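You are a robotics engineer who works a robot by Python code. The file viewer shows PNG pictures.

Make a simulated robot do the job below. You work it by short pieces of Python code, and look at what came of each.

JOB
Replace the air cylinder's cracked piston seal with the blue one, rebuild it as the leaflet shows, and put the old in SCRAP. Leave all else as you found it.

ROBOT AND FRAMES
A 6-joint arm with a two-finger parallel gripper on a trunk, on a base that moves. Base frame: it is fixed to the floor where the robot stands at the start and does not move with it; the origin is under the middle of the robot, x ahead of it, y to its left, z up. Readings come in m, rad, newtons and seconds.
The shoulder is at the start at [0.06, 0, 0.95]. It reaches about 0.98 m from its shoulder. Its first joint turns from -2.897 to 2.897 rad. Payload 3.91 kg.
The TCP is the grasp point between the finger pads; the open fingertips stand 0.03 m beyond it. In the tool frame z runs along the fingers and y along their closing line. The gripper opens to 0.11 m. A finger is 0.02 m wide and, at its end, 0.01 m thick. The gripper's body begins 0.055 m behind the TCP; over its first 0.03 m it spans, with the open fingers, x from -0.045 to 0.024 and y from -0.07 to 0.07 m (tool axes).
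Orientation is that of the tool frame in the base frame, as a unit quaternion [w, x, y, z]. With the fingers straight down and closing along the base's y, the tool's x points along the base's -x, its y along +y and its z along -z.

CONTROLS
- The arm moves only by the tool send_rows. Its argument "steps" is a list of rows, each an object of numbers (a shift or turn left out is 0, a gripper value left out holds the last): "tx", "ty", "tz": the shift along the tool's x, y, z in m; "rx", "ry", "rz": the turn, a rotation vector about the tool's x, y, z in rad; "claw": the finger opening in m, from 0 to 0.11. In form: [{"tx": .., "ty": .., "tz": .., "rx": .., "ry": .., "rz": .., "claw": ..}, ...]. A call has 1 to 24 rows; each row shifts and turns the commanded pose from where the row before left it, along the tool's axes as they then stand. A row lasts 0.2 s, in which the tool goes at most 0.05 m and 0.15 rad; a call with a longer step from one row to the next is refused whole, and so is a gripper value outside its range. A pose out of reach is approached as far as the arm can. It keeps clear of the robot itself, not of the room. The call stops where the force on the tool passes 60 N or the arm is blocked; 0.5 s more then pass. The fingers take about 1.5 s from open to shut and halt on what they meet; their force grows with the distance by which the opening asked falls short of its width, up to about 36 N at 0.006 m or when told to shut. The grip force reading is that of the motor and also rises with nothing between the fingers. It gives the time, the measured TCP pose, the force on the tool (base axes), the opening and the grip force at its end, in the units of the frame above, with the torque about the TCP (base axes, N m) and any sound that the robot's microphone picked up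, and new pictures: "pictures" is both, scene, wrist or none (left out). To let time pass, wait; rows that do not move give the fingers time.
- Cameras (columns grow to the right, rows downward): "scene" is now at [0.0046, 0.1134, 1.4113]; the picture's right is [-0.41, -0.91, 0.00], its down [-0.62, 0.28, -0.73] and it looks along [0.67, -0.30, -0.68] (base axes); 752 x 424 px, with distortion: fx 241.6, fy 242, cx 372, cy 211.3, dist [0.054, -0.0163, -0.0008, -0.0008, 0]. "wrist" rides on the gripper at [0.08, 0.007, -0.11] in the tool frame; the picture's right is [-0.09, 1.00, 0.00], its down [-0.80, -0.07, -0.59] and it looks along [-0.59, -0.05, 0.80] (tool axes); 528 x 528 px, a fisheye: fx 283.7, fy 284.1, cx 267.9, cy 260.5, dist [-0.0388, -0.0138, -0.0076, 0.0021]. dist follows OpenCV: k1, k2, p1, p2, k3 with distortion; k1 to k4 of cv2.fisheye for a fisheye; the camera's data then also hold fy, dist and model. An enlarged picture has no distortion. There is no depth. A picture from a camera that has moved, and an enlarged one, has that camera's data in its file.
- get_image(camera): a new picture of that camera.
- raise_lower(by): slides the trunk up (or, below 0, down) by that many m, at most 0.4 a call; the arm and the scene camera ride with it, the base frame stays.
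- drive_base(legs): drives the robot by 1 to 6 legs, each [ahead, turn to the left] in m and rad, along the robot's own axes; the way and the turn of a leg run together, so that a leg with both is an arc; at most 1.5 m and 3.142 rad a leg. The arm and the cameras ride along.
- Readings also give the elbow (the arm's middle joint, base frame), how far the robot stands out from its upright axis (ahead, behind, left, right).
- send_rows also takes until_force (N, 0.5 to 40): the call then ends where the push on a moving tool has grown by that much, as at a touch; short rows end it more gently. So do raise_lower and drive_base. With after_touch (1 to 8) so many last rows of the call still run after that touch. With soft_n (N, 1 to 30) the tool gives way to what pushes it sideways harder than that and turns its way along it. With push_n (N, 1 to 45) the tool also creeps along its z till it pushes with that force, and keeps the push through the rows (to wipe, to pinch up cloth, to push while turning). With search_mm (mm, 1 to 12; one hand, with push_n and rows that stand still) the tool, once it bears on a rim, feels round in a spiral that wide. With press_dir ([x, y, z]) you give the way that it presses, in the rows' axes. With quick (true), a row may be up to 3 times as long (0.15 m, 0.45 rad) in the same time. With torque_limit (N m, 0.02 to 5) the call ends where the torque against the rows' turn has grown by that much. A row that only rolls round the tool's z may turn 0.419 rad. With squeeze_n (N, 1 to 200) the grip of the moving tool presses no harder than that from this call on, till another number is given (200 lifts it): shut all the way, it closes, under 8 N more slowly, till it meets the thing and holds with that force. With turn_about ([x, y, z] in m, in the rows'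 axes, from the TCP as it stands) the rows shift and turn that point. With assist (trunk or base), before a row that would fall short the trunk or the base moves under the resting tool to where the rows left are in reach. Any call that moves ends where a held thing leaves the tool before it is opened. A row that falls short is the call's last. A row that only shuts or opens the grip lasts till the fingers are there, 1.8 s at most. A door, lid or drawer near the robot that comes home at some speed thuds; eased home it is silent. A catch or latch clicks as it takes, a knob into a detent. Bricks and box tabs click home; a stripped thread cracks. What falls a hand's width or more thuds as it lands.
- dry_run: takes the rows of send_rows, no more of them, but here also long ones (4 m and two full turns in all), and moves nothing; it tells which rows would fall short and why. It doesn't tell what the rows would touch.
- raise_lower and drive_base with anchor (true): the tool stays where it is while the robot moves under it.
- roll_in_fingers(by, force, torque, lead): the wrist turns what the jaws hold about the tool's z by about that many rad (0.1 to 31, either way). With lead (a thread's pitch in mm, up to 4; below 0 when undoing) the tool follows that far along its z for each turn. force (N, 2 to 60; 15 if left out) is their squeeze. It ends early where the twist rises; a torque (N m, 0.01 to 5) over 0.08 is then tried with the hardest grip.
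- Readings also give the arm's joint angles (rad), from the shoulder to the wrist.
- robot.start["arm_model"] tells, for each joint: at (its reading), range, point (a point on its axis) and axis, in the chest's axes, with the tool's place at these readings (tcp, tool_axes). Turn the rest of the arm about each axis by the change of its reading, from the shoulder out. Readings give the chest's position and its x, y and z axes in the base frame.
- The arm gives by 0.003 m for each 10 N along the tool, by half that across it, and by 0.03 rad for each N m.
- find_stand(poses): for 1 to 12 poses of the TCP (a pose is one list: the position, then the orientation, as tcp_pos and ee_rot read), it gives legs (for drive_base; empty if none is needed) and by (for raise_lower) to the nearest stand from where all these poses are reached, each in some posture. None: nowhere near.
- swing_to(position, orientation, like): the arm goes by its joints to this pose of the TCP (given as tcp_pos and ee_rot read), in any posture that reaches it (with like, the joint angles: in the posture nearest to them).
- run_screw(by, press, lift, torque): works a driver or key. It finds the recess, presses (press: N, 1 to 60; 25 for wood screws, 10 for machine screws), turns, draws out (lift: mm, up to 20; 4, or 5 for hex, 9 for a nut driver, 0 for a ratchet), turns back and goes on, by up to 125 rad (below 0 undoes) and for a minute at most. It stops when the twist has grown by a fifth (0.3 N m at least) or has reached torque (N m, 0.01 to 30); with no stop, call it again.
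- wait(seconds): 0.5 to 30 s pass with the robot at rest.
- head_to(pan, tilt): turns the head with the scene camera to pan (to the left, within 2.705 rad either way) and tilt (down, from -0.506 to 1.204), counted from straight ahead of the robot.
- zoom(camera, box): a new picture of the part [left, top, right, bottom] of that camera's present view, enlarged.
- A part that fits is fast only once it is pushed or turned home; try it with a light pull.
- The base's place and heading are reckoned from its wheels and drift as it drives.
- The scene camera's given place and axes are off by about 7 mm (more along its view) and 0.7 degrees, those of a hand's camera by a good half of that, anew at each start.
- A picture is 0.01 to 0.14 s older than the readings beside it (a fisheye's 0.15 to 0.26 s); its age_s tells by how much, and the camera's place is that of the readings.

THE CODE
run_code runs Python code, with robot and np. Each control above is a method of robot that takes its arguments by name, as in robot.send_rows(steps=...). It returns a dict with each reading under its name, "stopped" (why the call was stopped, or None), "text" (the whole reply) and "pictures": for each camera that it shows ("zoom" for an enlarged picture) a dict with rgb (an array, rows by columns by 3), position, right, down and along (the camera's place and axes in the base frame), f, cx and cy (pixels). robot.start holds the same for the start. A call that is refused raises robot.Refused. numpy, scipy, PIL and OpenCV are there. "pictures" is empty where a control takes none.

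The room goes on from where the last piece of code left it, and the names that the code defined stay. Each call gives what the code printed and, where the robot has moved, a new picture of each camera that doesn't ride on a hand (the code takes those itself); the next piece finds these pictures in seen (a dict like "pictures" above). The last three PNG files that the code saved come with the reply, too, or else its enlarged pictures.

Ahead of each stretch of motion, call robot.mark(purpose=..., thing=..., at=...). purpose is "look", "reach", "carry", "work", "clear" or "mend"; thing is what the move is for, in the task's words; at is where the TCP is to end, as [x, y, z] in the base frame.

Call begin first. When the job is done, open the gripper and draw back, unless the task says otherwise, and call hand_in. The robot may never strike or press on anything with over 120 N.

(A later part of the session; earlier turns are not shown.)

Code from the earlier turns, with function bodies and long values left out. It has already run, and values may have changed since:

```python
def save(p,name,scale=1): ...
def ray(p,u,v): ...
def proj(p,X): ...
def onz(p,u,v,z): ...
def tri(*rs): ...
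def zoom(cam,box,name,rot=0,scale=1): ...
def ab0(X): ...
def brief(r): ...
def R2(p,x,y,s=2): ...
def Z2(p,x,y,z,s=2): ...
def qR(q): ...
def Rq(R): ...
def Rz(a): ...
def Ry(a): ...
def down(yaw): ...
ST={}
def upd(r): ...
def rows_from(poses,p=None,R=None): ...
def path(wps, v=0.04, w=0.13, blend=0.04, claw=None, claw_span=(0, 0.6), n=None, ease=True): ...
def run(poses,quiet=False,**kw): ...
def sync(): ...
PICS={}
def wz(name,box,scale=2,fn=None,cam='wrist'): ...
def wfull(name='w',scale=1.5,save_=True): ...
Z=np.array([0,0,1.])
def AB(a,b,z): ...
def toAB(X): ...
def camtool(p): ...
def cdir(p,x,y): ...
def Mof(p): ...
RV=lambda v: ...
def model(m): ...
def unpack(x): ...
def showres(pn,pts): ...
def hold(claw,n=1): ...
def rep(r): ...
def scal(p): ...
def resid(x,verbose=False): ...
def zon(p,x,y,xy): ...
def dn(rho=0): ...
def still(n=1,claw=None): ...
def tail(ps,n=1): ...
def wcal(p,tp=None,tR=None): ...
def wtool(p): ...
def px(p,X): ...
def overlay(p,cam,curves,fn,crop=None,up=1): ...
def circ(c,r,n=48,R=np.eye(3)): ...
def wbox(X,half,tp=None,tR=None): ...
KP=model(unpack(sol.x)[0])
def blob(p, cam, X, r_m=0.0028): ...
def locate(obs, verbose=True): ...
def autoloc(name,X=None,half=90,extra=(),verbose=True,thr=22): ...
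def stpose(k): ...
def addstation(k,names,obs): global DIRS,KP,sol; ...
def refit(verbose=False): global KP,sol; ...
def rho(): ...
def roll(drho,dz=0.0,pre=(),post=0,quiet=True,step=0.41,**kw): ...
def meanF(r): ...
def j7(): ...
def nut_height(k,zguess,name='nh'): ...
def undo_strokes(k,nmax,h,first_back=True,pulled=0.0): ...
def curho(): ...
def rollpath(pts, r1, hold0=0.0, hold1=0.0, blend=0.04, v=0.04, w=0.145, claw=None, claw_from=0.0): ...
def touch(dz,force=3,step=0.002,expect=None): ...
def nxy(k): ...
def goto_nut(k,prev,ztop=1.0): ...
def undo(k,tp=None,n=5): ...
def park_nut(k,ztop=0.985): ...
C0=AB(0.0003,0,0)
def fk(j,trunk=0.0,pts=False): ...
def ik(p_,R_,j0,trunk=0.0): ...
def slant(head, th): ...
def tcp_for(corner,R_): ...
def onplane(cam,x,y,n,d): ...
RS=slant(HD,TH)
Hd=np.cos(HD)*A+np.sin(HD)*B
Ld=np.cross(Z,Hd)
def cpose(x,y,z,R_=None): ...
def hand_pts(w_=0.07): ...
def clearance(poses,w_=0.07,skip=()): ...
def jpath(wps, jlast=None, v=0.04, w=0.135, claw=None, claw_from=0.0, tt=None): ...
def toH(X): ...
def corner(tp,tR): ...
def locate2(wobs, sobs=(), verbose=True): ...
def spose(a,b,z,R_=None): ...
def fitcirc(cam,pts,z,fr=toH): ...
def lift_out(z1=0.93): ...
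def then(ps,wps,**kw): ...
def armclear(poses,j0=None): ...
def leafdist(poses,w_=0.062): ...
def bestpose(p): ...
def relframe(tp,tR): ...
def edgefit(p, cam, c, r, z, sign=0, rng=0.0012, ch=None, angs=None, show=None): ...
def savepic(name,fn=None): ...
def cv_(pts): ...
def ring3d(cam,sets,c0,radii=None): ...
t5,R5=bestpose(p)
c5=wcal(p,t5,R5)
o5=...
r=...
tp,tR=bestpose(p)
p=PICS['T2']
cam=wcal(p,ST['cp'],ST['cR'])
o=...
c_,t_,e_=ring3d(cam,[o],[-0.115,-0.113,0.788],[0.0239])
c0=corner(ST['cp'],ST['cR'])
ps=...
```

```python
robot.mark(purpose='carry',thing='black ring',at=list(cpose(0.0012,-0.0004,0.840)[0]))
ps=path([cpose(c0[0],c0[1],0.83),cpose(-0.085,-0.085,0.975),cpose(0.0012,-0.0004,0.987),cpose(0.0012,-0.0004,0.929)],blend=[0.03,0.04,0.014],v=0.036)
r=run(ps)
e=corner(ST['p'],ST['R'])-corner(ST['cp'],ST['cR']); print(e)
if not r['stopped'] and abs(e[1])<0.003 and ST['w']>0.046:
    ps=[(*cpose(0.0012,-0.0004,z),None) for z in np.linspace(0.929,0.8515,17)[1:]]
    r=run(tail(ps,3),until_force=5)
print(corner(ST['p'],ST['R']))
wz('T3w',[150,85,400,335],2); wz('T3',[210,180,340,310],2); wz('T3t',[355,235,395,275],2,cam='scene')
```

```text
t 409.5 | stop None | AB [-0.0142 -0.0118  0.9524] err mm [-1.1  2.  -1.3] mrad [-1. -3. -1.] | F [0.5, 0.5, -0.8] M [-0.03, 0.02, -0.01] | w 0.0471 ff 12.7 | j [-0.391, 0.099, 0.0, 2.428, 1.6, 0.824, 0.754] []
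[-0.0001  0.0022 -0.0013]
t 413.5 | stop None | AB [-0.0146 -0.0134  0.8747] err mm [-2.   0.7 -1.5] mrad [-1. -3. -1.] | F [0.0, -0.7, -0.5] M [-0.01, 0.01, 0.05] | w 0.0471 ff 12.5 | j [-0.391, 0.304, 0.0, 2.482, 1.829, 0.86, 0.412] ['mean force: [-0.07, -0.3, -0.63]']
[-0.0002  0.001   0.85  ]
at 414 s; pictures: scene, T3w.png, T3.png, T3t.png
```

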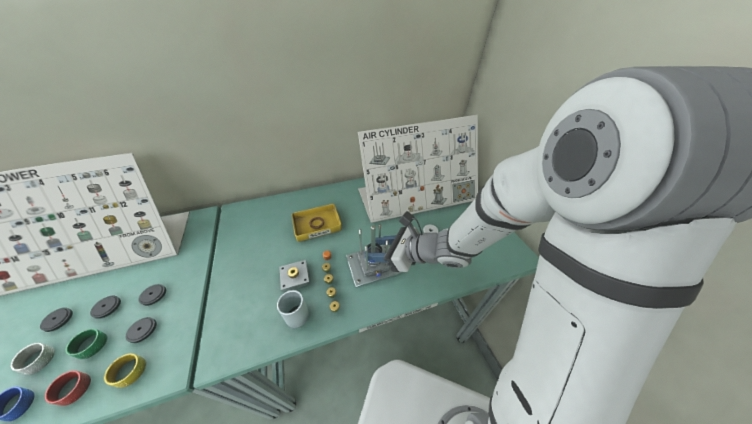

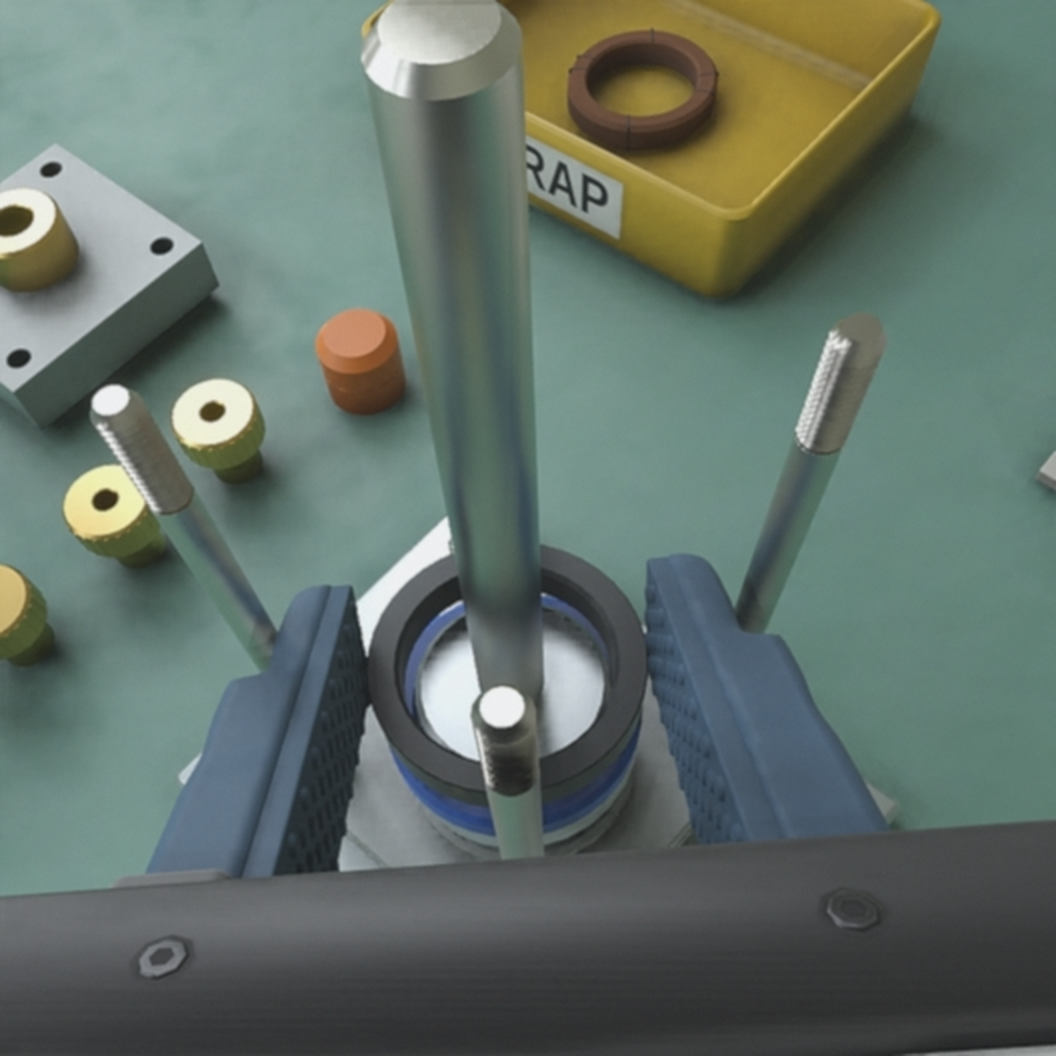

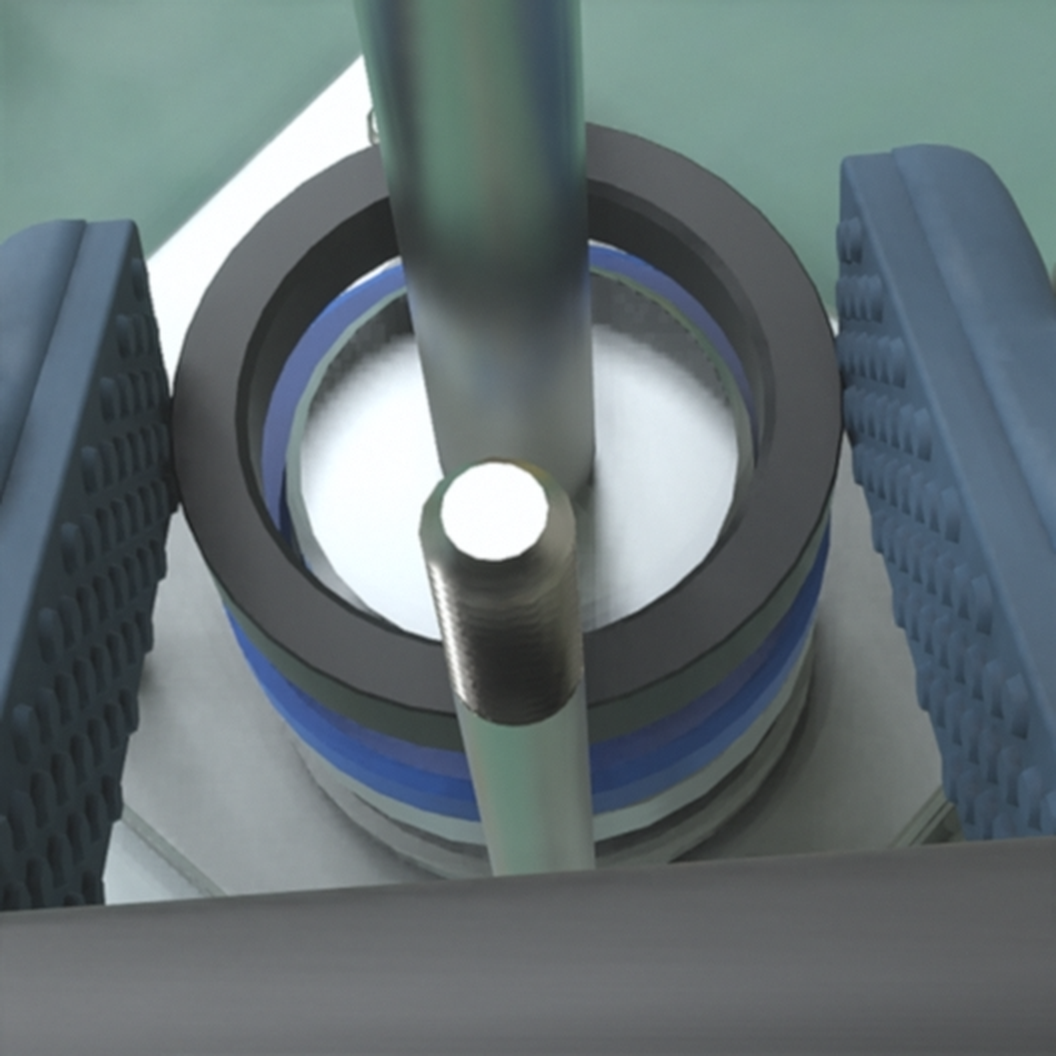

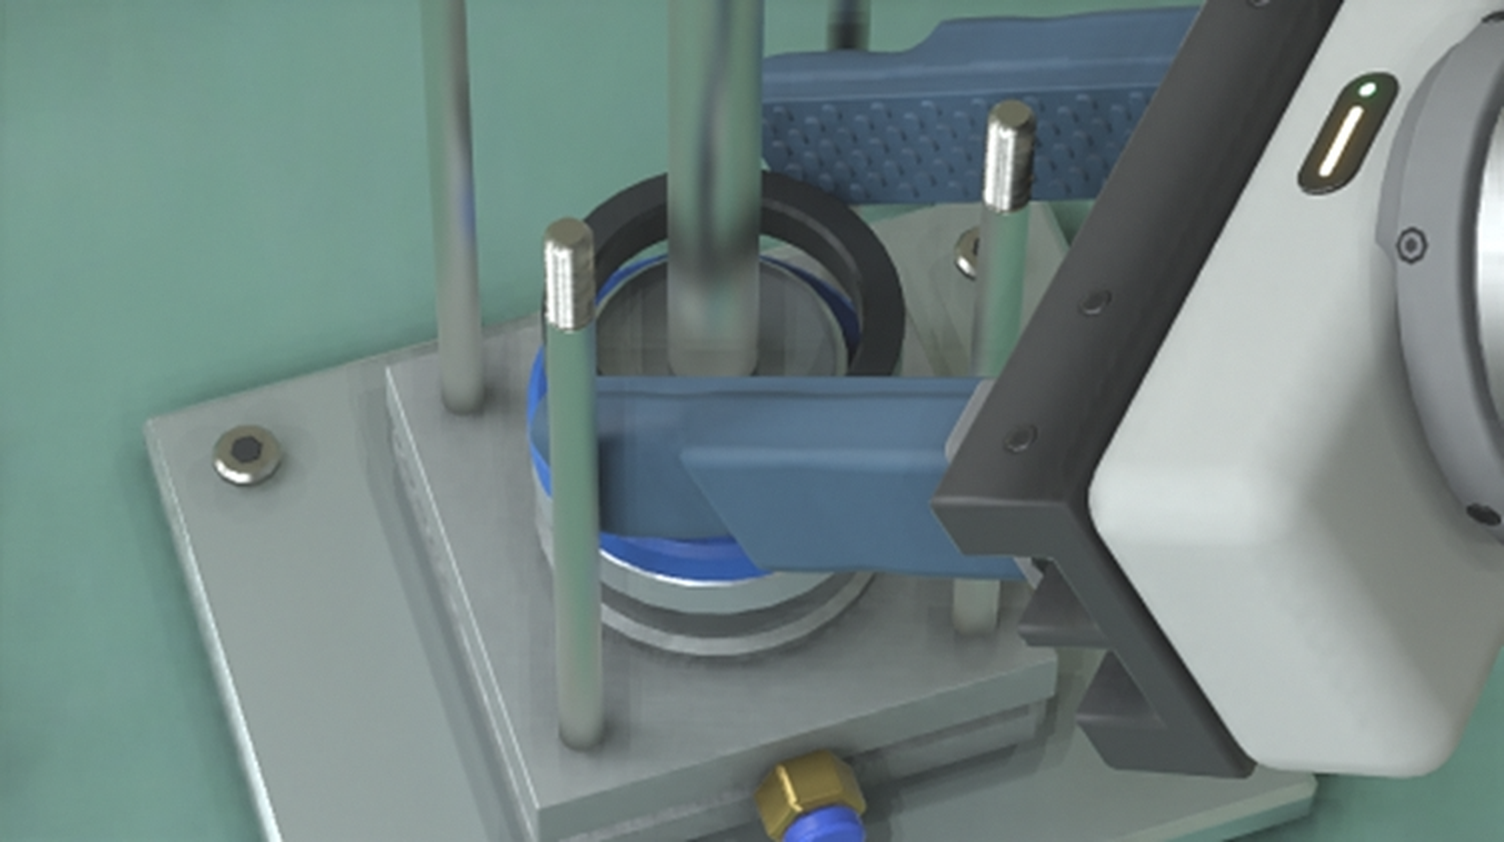

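```python
p=PICS['T3w']
tp,tR=locate2([(p,KP['tFL'],111,401),(p,KP['tBR'],858,331),(p,KP['tFR'],502,707)],[])
cam=wcal(PICS['T3'],tp,tR)
print('ring',ring3d(cam,[o],[0,0,0.856],[0.0239]))
hub=[(302,470),(310,415),(345,345),(405,300),(592,272),(655,302),(712,360),(738,450),(722,535),(320,550),(350,590)]
print('hub',fitcirc(cam,hub,0.8463))
c,rr,e,W=edgefit(PICS['T3'],cam,C0+Ld*0.0002,0.0172,0.846,rng=0.0008); print(toH(c),rr,e)
overlay(PICS['T3'],cam,[(circ(C0*[1,1,0]+Z*0.8463,0.0167,96),(255,0,0)),(circ(C0*[1,1,0]+Z*0.8453,0.0177,96),(0,255,0))],'ov.png',crop=(150,100,880,850))
```

```text
corner [-0.0006  0.0006  0.8498] true-cmd mm (fwd,left,z) [-1.89  1.07 -1.77] rot [-2.1 -3.1 -0.2] | from reading [ 0.  -0.5 -0.6 -1.1 -0.4  0.7] res [ 0.5  1.3  0.3 -1.  -0.6 -0.2]
ring (array([-0.0011,  0.0006,  0.8559]), array([0.8219, 0.516 ]), np.float64(4.976934880662965e-05))
hub (array([-0.0007,  0.    ,  0.0166]), np.float64(0.0002491459539969848))
[-0.0001  0.0002  0.846 ] 0.016608764987341665 7.930542942964809e-05
at 414 s; pictures: ov.png
```

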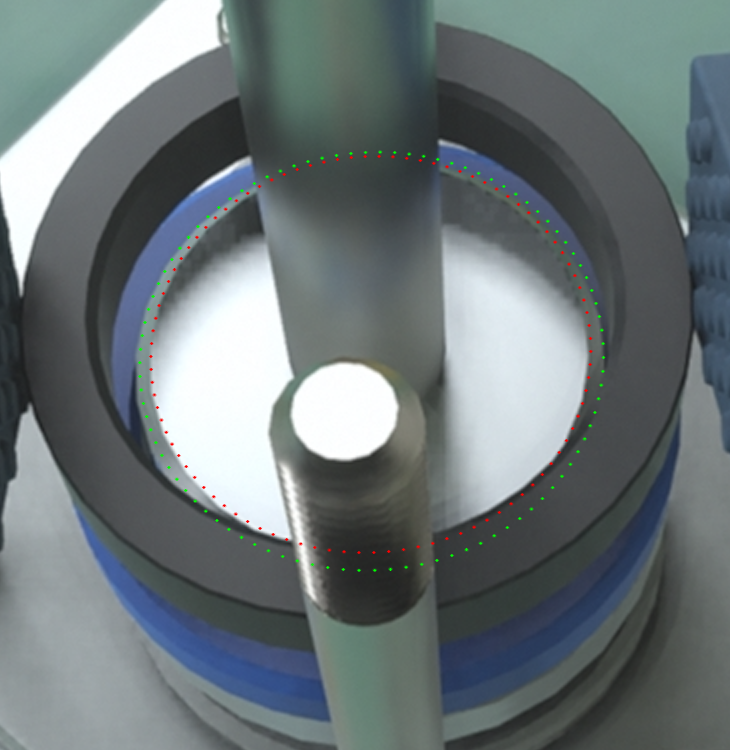

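```python
ps=[(*cpose(0.0020,-0.0010,0.851),None)]+[(*cpose(0.0021,-0.0010,z),None) for z in np.linspace(0.851,0.8395,9)[1:]]
r=run(tail(ps,2),until_force=7)
print(corner(ST['p'],ST['R']))
wz('T4w',[150,85,400,335],2); wz('T4',[210,180,340,310],2); wz('T4t',[355,235,395,275],2,cam='scene')
```

```text
t 415.9 | stop None | AB [-0.0131 -0.0117  0.8632] err mm [-1.1  2.  -1. ] mrad [-1. -3. -1.] | F [0.0, 0.2, 1.9] M [0.03, 0.01, -0.02] | w 0.0471 ff 12.0 | j [-0.393, 0.34, 0.0, 2.482, 1.862, 0.869, 0.363] ['mean force: [0.68, 0.28, 1.25]']
[0.002  0.0012 0.8385]
at 416 s; pictures: scene, T4w.png, T4.png, T4t.png
```

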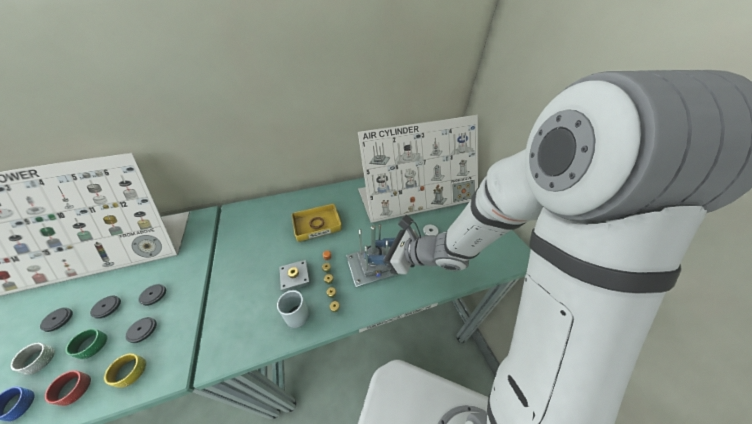

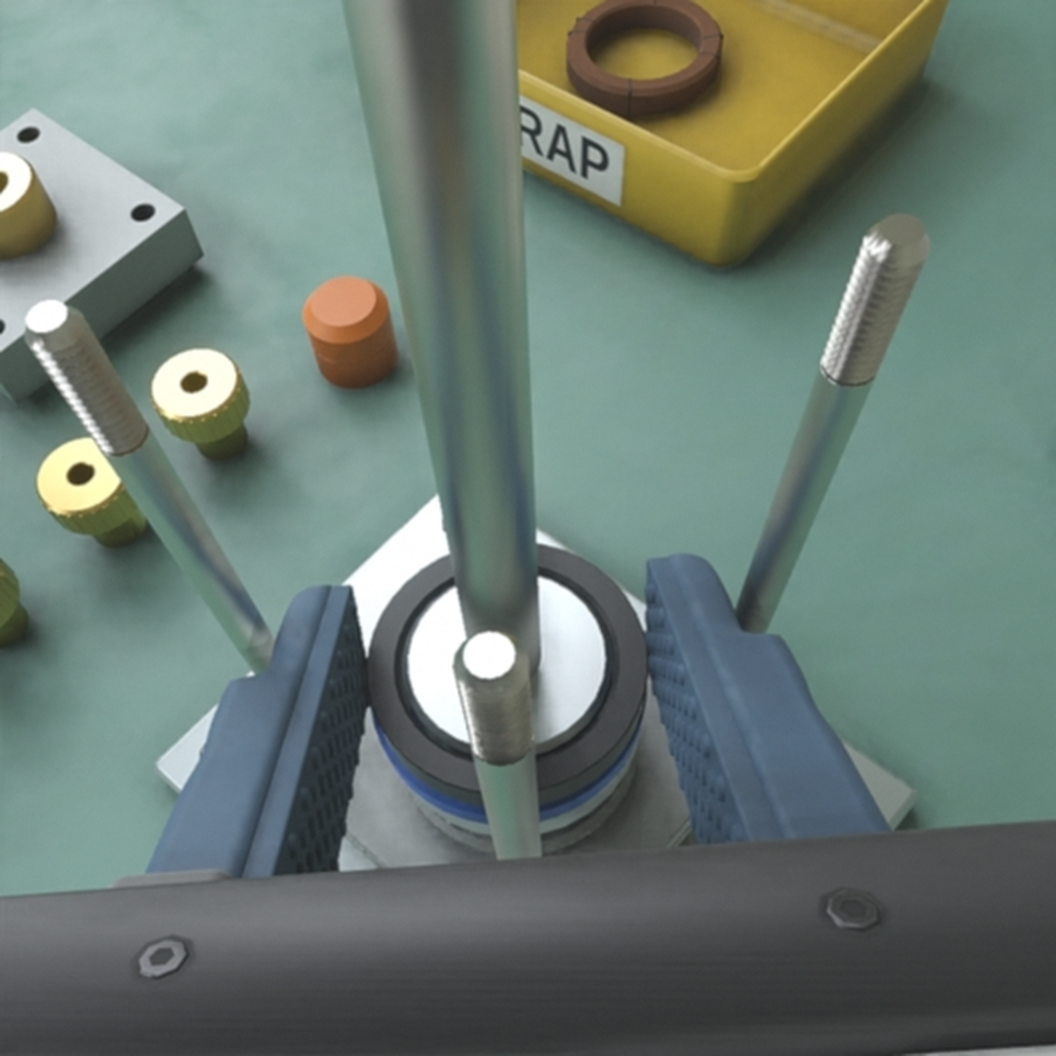

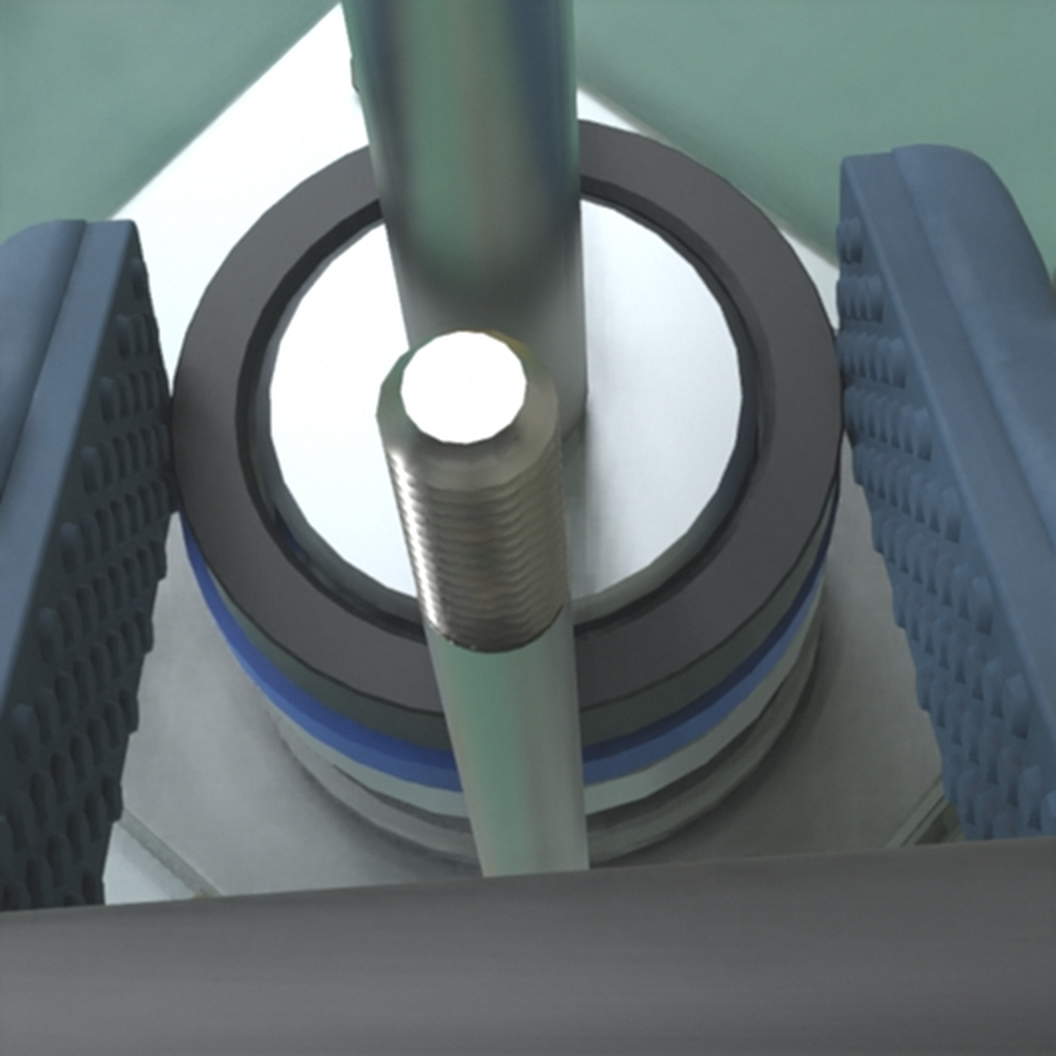

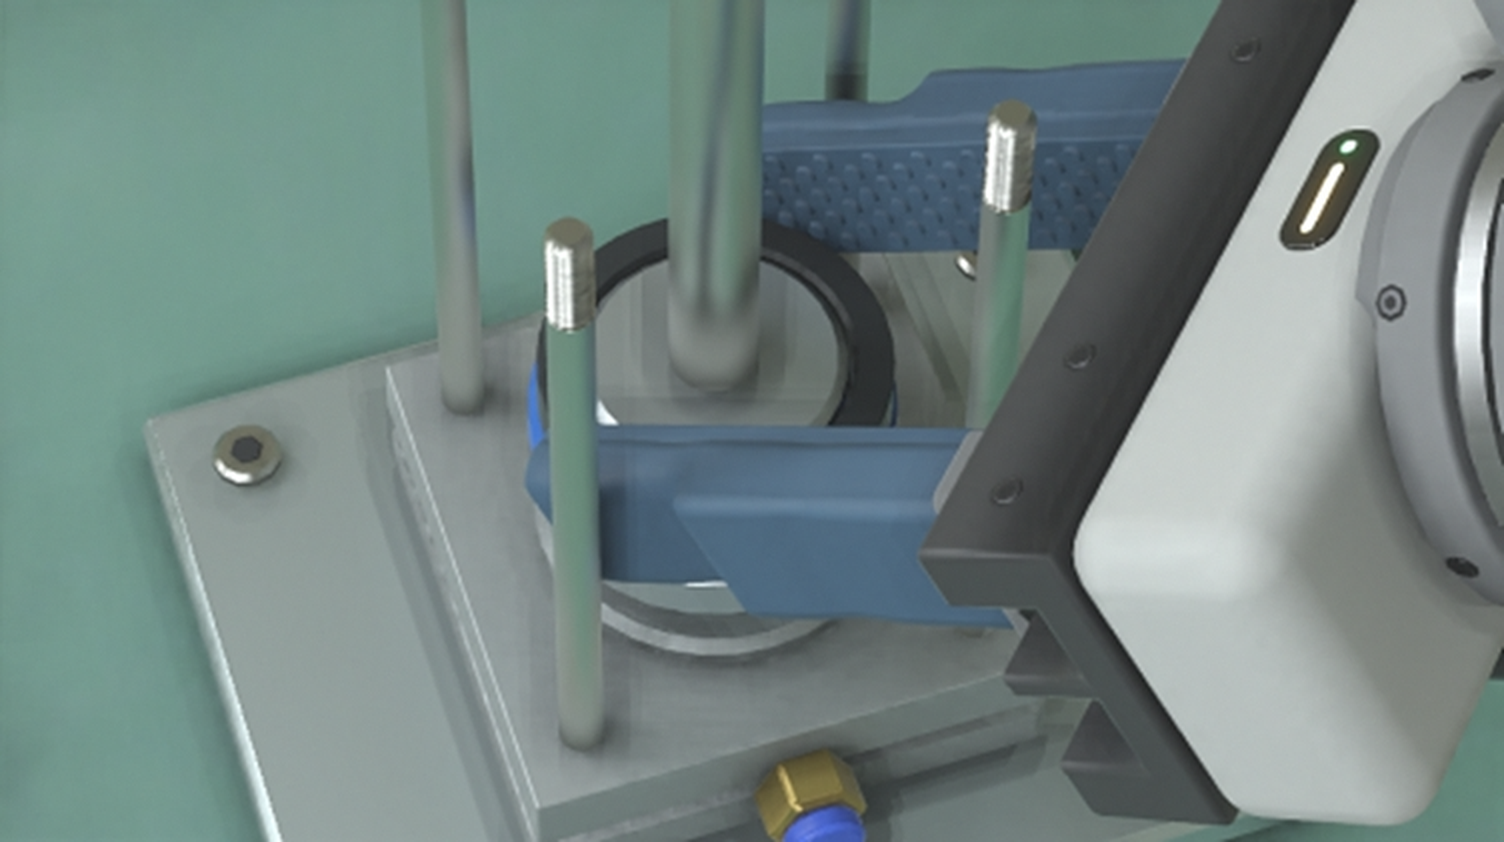

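```python
p=PICS['T4w']
tp,tR=locate2([(p,KP['tFL'],47,316),(p,KP['tBR'],900,231),(p,KP['tFR'],490,655)],[])
pd=spose(0.064,-0.224,0.7815)[0]
sv=ST['cp'].copy()
ps=path([cpose(-0.008,-0.0008,0.848),cpose(-0.03,0,0.856),cpose(-0.068,0,0.856),cpose(-0.078,-0.05,0.858),(pd+Z*0.05,RS),(pd+Z*0.018,RS)],v=0.026,blend=[0.004,0.01,0.008,0.02,0.025])
print(len(ps),clearance(ps,0.051),armclear(ps))
print([np.round(corner(q[0],q[1]),3).tolist() for q in ps])
savepic('N8b')
```

```text
corner [0.0007 0.0003 0.8373] true-cmd mm (fwd,left,z) [-1.46  1.4  -2.26] rot [-2.2 -3.1 -0.4] | from reading [-1.1 -0.4 -1.5 -1.  -0.5  0.5] res [ 0.2  1.2  0.2 -0.5 -0.4 -0.3]
14 {'rod': (0.0187, 0), 'block': (0.0362, 0), 'tieFL': (0.0034, 0), 'tieFR': (0.0127, 0), 'tieBL': (0.0382, 0), 'tieBR': (0.0018, 0), 'table': (0.0205, 13)} ('forearm rod 0.127 wall 0.110 ik 0.0000', array([-0.38,  0.25,  0.  ,  1.98,  1.31,  0.87,  0.4 ]), array([0.03, 0.66, 0.  , 2.53, 1.82, 1.04, 0.65]), 'max step 0.08')
[[-0.005, -0.001, 0.845], [-0.022, -0.0, 0.853], [-0.047, -0.0, 0.856], [-0.069, -0.006, 0.856], [-0.074, -0.031, 0.857], [-0.079, -0.056, 0.856], [-0.085, -0.08, 0.853], [-0.091, -0.104, 0.849], [-0.096, -0.129, 0.844], [-0.102, -0.153, 0.84], [-0.107, -0.177, 0.836], [-0.112, -0.2, 0.826], [-0.113, -0.203, 0.808], [-0.113, -0.203, 0.8]]
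at 416 s; pictures: N8b_v.png
```

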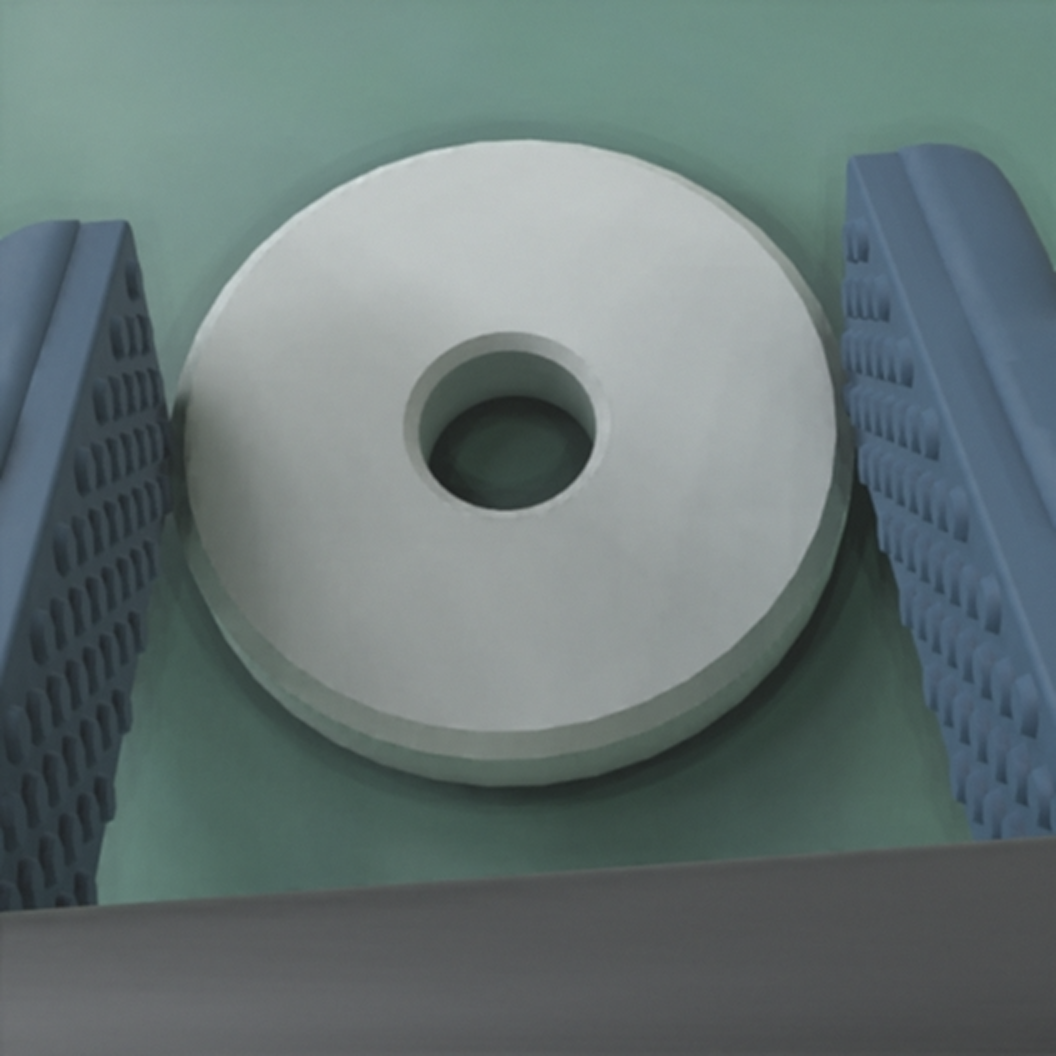

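```python
robot.mark(purpose='clear',thing='black ring',at=list(cpose(-0.068,0,0.856)[0]))
ST['cp']=ST['cp']+Hd*-0.0010+Ld*0.0010+Z*-0.0014
r=run(hold(0.0508))
robot.mark(purpose='reach',thing='top disc',at=list(pd))
ps=path([cpose(-0.008,0,0.847),cpose(-0.03,0,0.856),cpose(-0.068,0,0.856),cpose(-0.078,-0.05,0.858),(pd+Z*0.05,RS),(pd+Z*0.018,RS)],v=0.026,blend=[0.004,0.01,0.008,0.02,0.025])
ps=[(q[0],q[1],0.059 if i>=6 else None) for i,q in enumerate(ps)]
r=run(tail(ps,3))
print(corner(ST['p'],ST['R']))
wz('U1',[210,180,340,310],2); wz('U1s',[345,215,405,285],2,cam='scene')
```

```text
t 416.8 | stop None | AB [-0.013  -0.012   0.8628] err mm [ 0.3  1.1 -0. ] mrad [-2.  1. -0.] | F [-1.6, 0.2, 0.3] M [0.0, 0.03, 0.02] | w 0.0487 ff 0.1 | j [-0.393, 0.342, 0.0, 2.482, 1.862, 0.869, 0.363] ['mean force: [-0.07, 0.12, 0.16]']
t 420.3 | stop None | AB [ 0.0509 -0.2391  0.8234] err mm [ 0.4 -1.4 -0.8] mrad [ 1. -3.  0.] | F [0.5, 0.6, -0.6] M [0.02, 0.0, 0.01] | w 0.0587 ff 0.0 | j [0.031, 0.661, 0.0, 1.979, 1.342, 1.035, 0.588] ['mean force: [-0.06, 0.14, 0.3]']
[-0.1135 -0.2049  0.7987]
at 420 s; pictures: scene, U1.png, U1s.png
```

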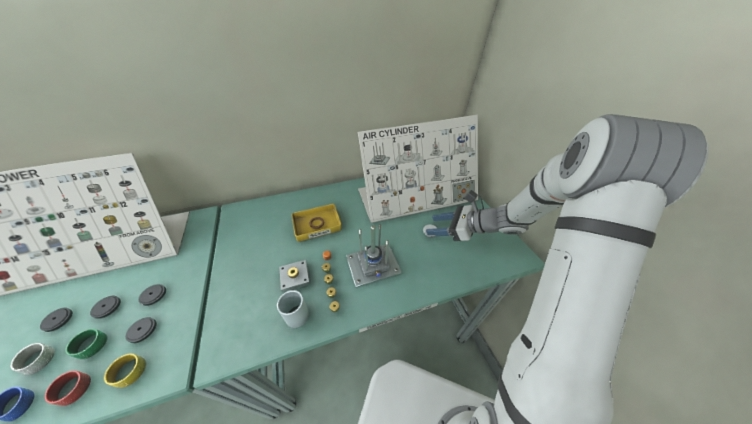

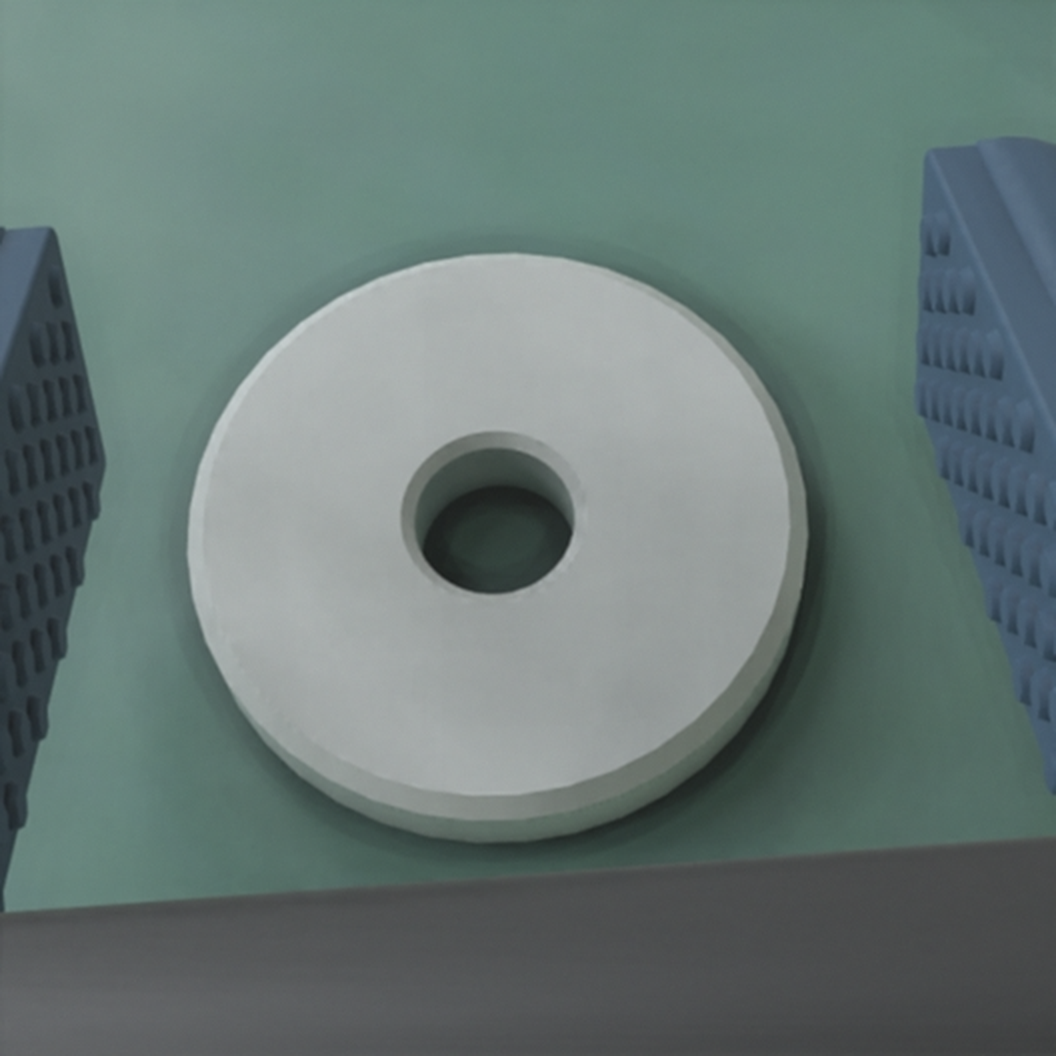

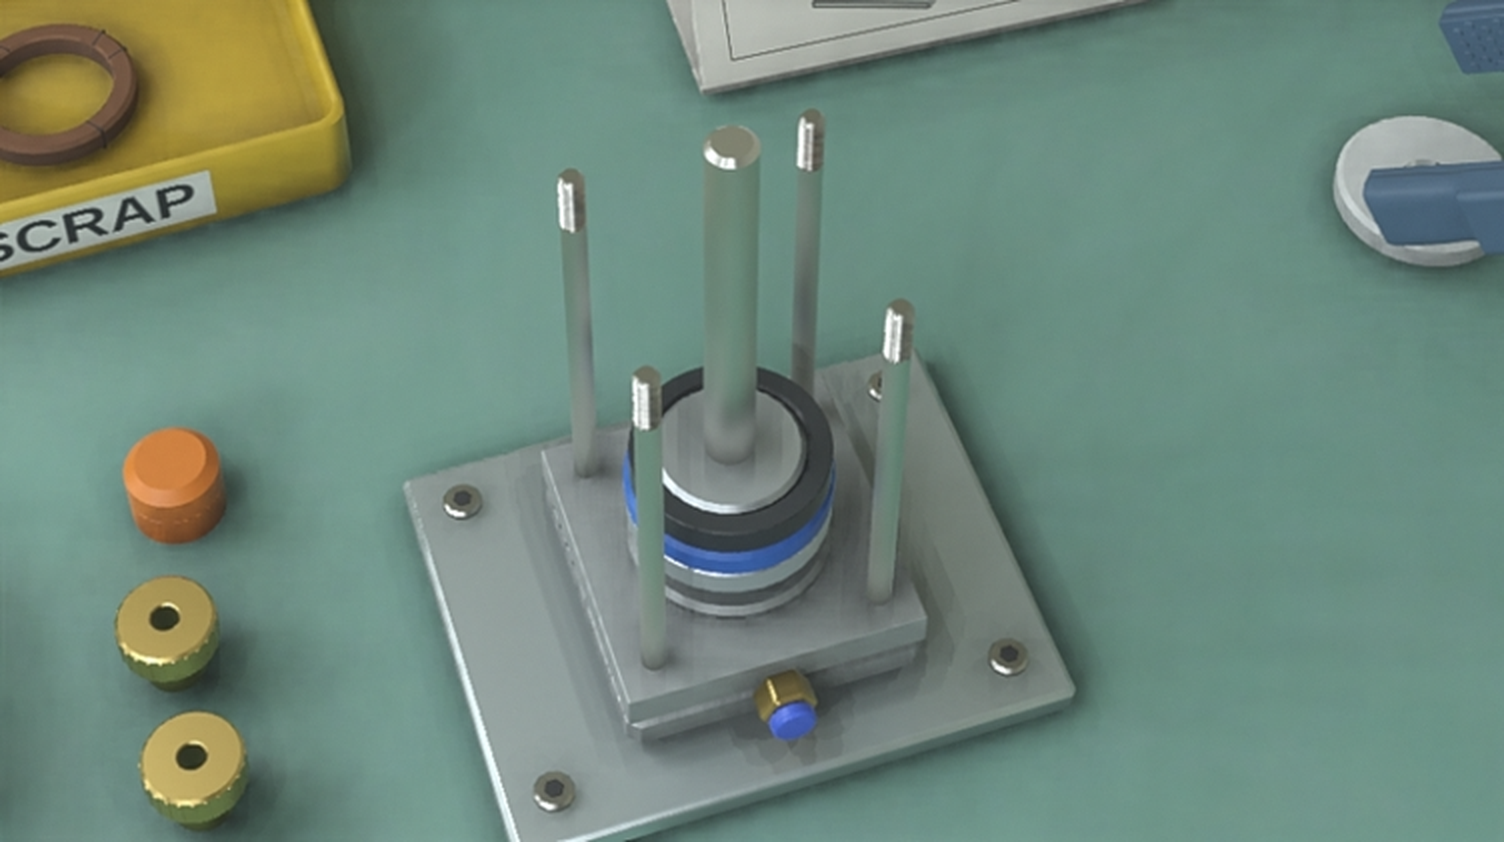

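```python
p=PICS['U1']; tp,tR=bestpose(p); cam=wcal(p,tp,tR); print('hand',corner(tp,tR),'cmd',corner(ST['cp'],ST['cR']))
o=[(203,535),(228,420),(305,325),(400,272),(515,254),(620,275),(715,340),(775,440),(790,530),(762,640),(680,735),(590,782),(480,795),(370,767),(280,705),(220,615)]
print(fitcirc(cam,o,0.7875)); c_,t_,e_=ring3d(cam,[o],[-0.115,-0.203,0.788],[0.0232]); print(c_,t_,e_)
p=PICS['N8b']; t5,R5=bestpose(p); c5=wcal(p,t5,R5)
o5=[(185,440),(210,325),(295,220),(400,162),(530,140),(650,165),(760,240),(820,335),(836,435),(805,550),(715,658),(610,715),(490,730),(370,703),(265,632),(202,535)]
print('ref',corner(t5,R5),ring3d(c5,[o5],[-0.115,-0.203,0.788],[0.0232]), fitcirc(c5,o5,0.7875))
print([ (k,PICS[k].get('cam'),np.asarray(PICS[k]['rgb']).shape) for k in ['N6s','N7s','N8s','O1s','O2s']])
savepic('N7s'); savepic('O1s')
```

```text
hand [-0.1131 -0.2053  0.7991] cmd [-0.1133 -0.2034  0.7995]
(array([-0.1139, -0.2035,  0.0234]), np.float64(0.00039691371880908044))
[-0.1139 -0.2036  0.7874] [1.8869 2.0055] 0.00011378727703536066
ref [-0.1125 -0.2027  0.7822] (array([-0.1145, -0.2028,  0.7885]), array([0.9029, 0.3627]), np.float64(7.410376232502548e-05)) (array([-0.1139, -0.2027,  0.0235]), np.float64(0.00024375355244390245))
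[('N6s', 'scene', (421, 752, 3)), ('N7s', 'scene', (421, 752, 3)), ('N8s', 'scene', (421, 752, 3)), ('O1s', 'scene', (421, 752, 3)), ('O2s', 'scene', (421, 752, 3))]
at 420 s; pictures: N7s_v.png, O1s_v.png
```

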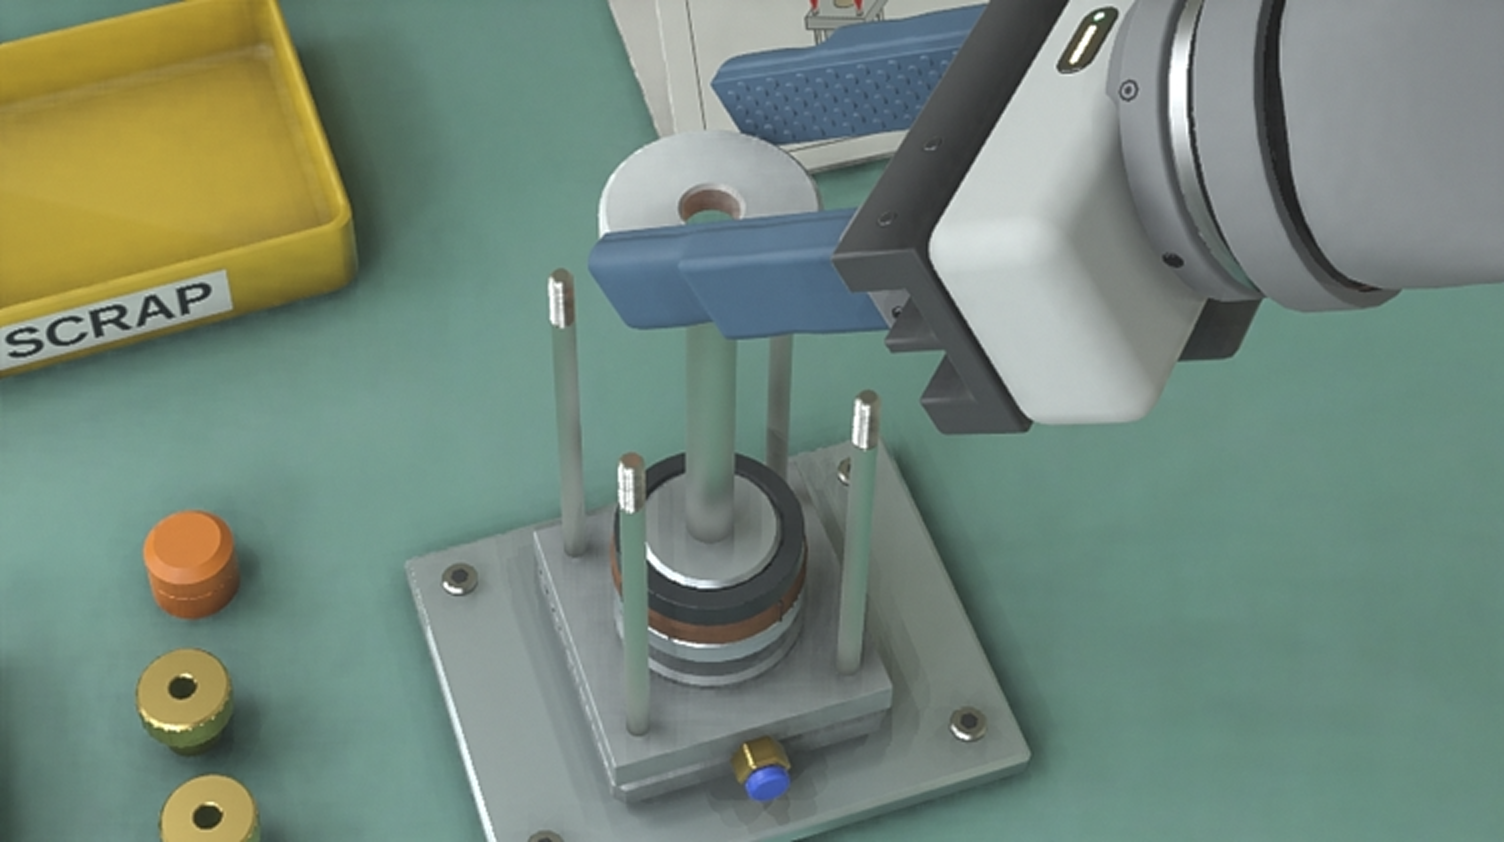

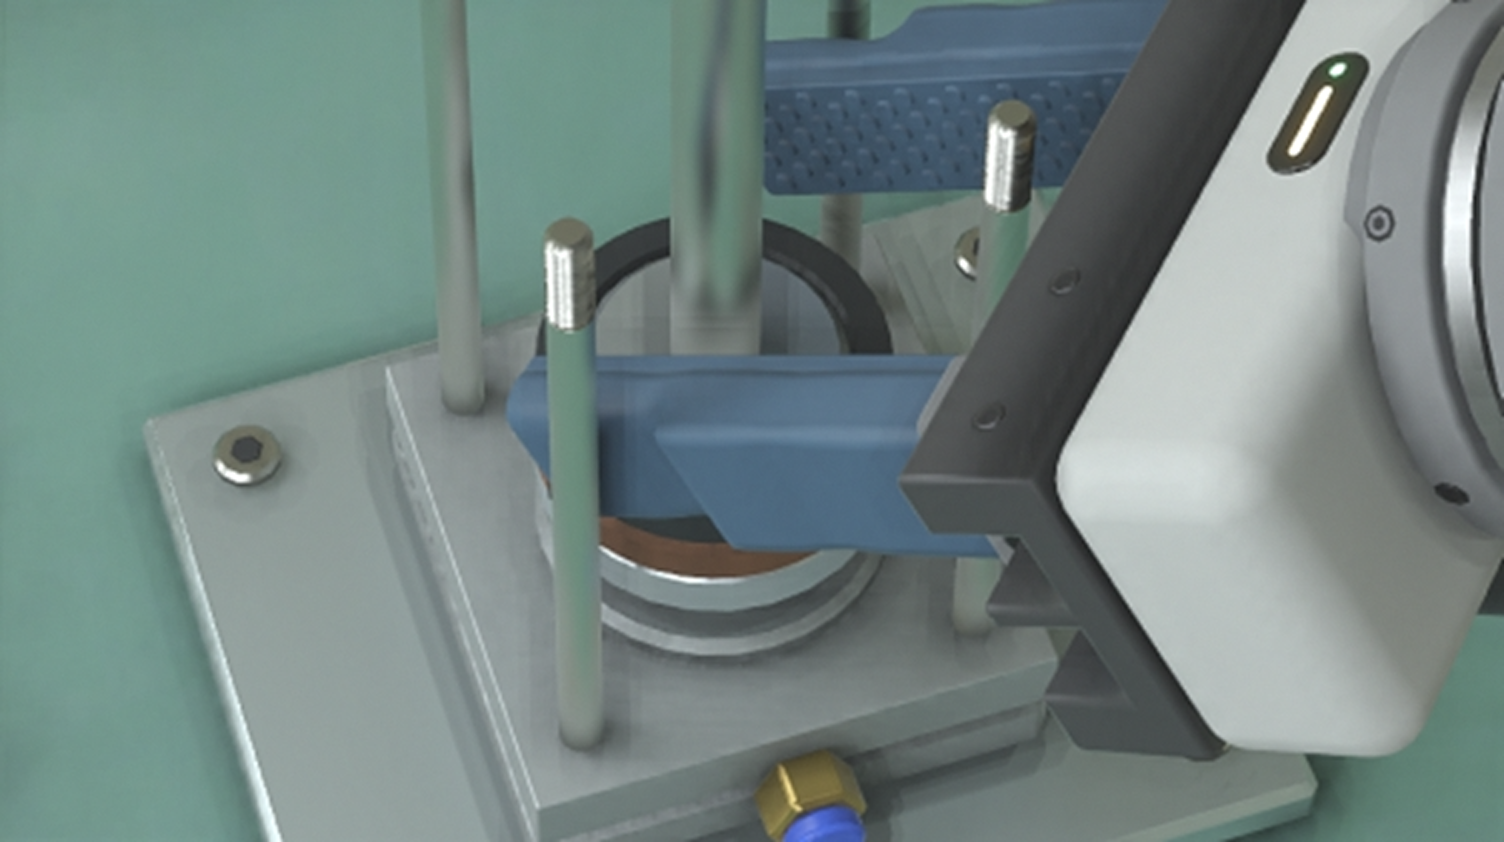

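```python
c0=corner(ST['cp'],ST['cR'])
ps=[(*cpose(c0[0]+0.0006,c0[1]+0.001,z),None) for z in (0.795,0.790,0.786,0.783,0.7818,0.7818)]
r=run(ps,until_force=5)
if not r['stopped']:
    r=run(hold(0.0,2),squeeze_n=20)
wz('U2',[210,180,340,310],2)
p=PICS['U2']; tp,tR=bestpose(p); print(corner(tp,tR))
for nm,(x,y) in [('U1s',(731,141))]:
    cs=scal(PICS[nm]); print('rod top',toH(Z2(cs,x,y,0.953)))
wz('U2s',[362,212,392,242],2,cam='scene')
```

```text
t 421.7 | stop None | AB [ 0.05   -0.2357  0.8064] err mm [ 0.6  0.9 -0.1] mrad [ 0. -3. -2.] | F [-0.1, 0.4, -0.2] M [0.01, -0.01, 0.01] | w 0.0587 ff 0.0 | j [0.028, 0.698, 0.0, 1.983, 1.367, 1.025, 0.546] []
t 422.9 | stop None | AB [ 0.0498 -0.2359  0.8061] err mm [ 0.3  0.8 -0.4] mrad [ 2. -4. -2.] | F [1.2, 0.3, 1.6] M [-0.02, -0.02, 0.02] | w 0.048 ff 17.1 | j [0.028, 0.698, 0.0, 1.983, 1.368, 1.026, 0.545] ['mean force: [-0.1, 0.16, 0.43]']
[-0.1118 -0.2022  0.7812]
rod top [ 0.0005 -0.      0.953 ]
at 423 s; pictures: scene, U2.png, U2s.png
```

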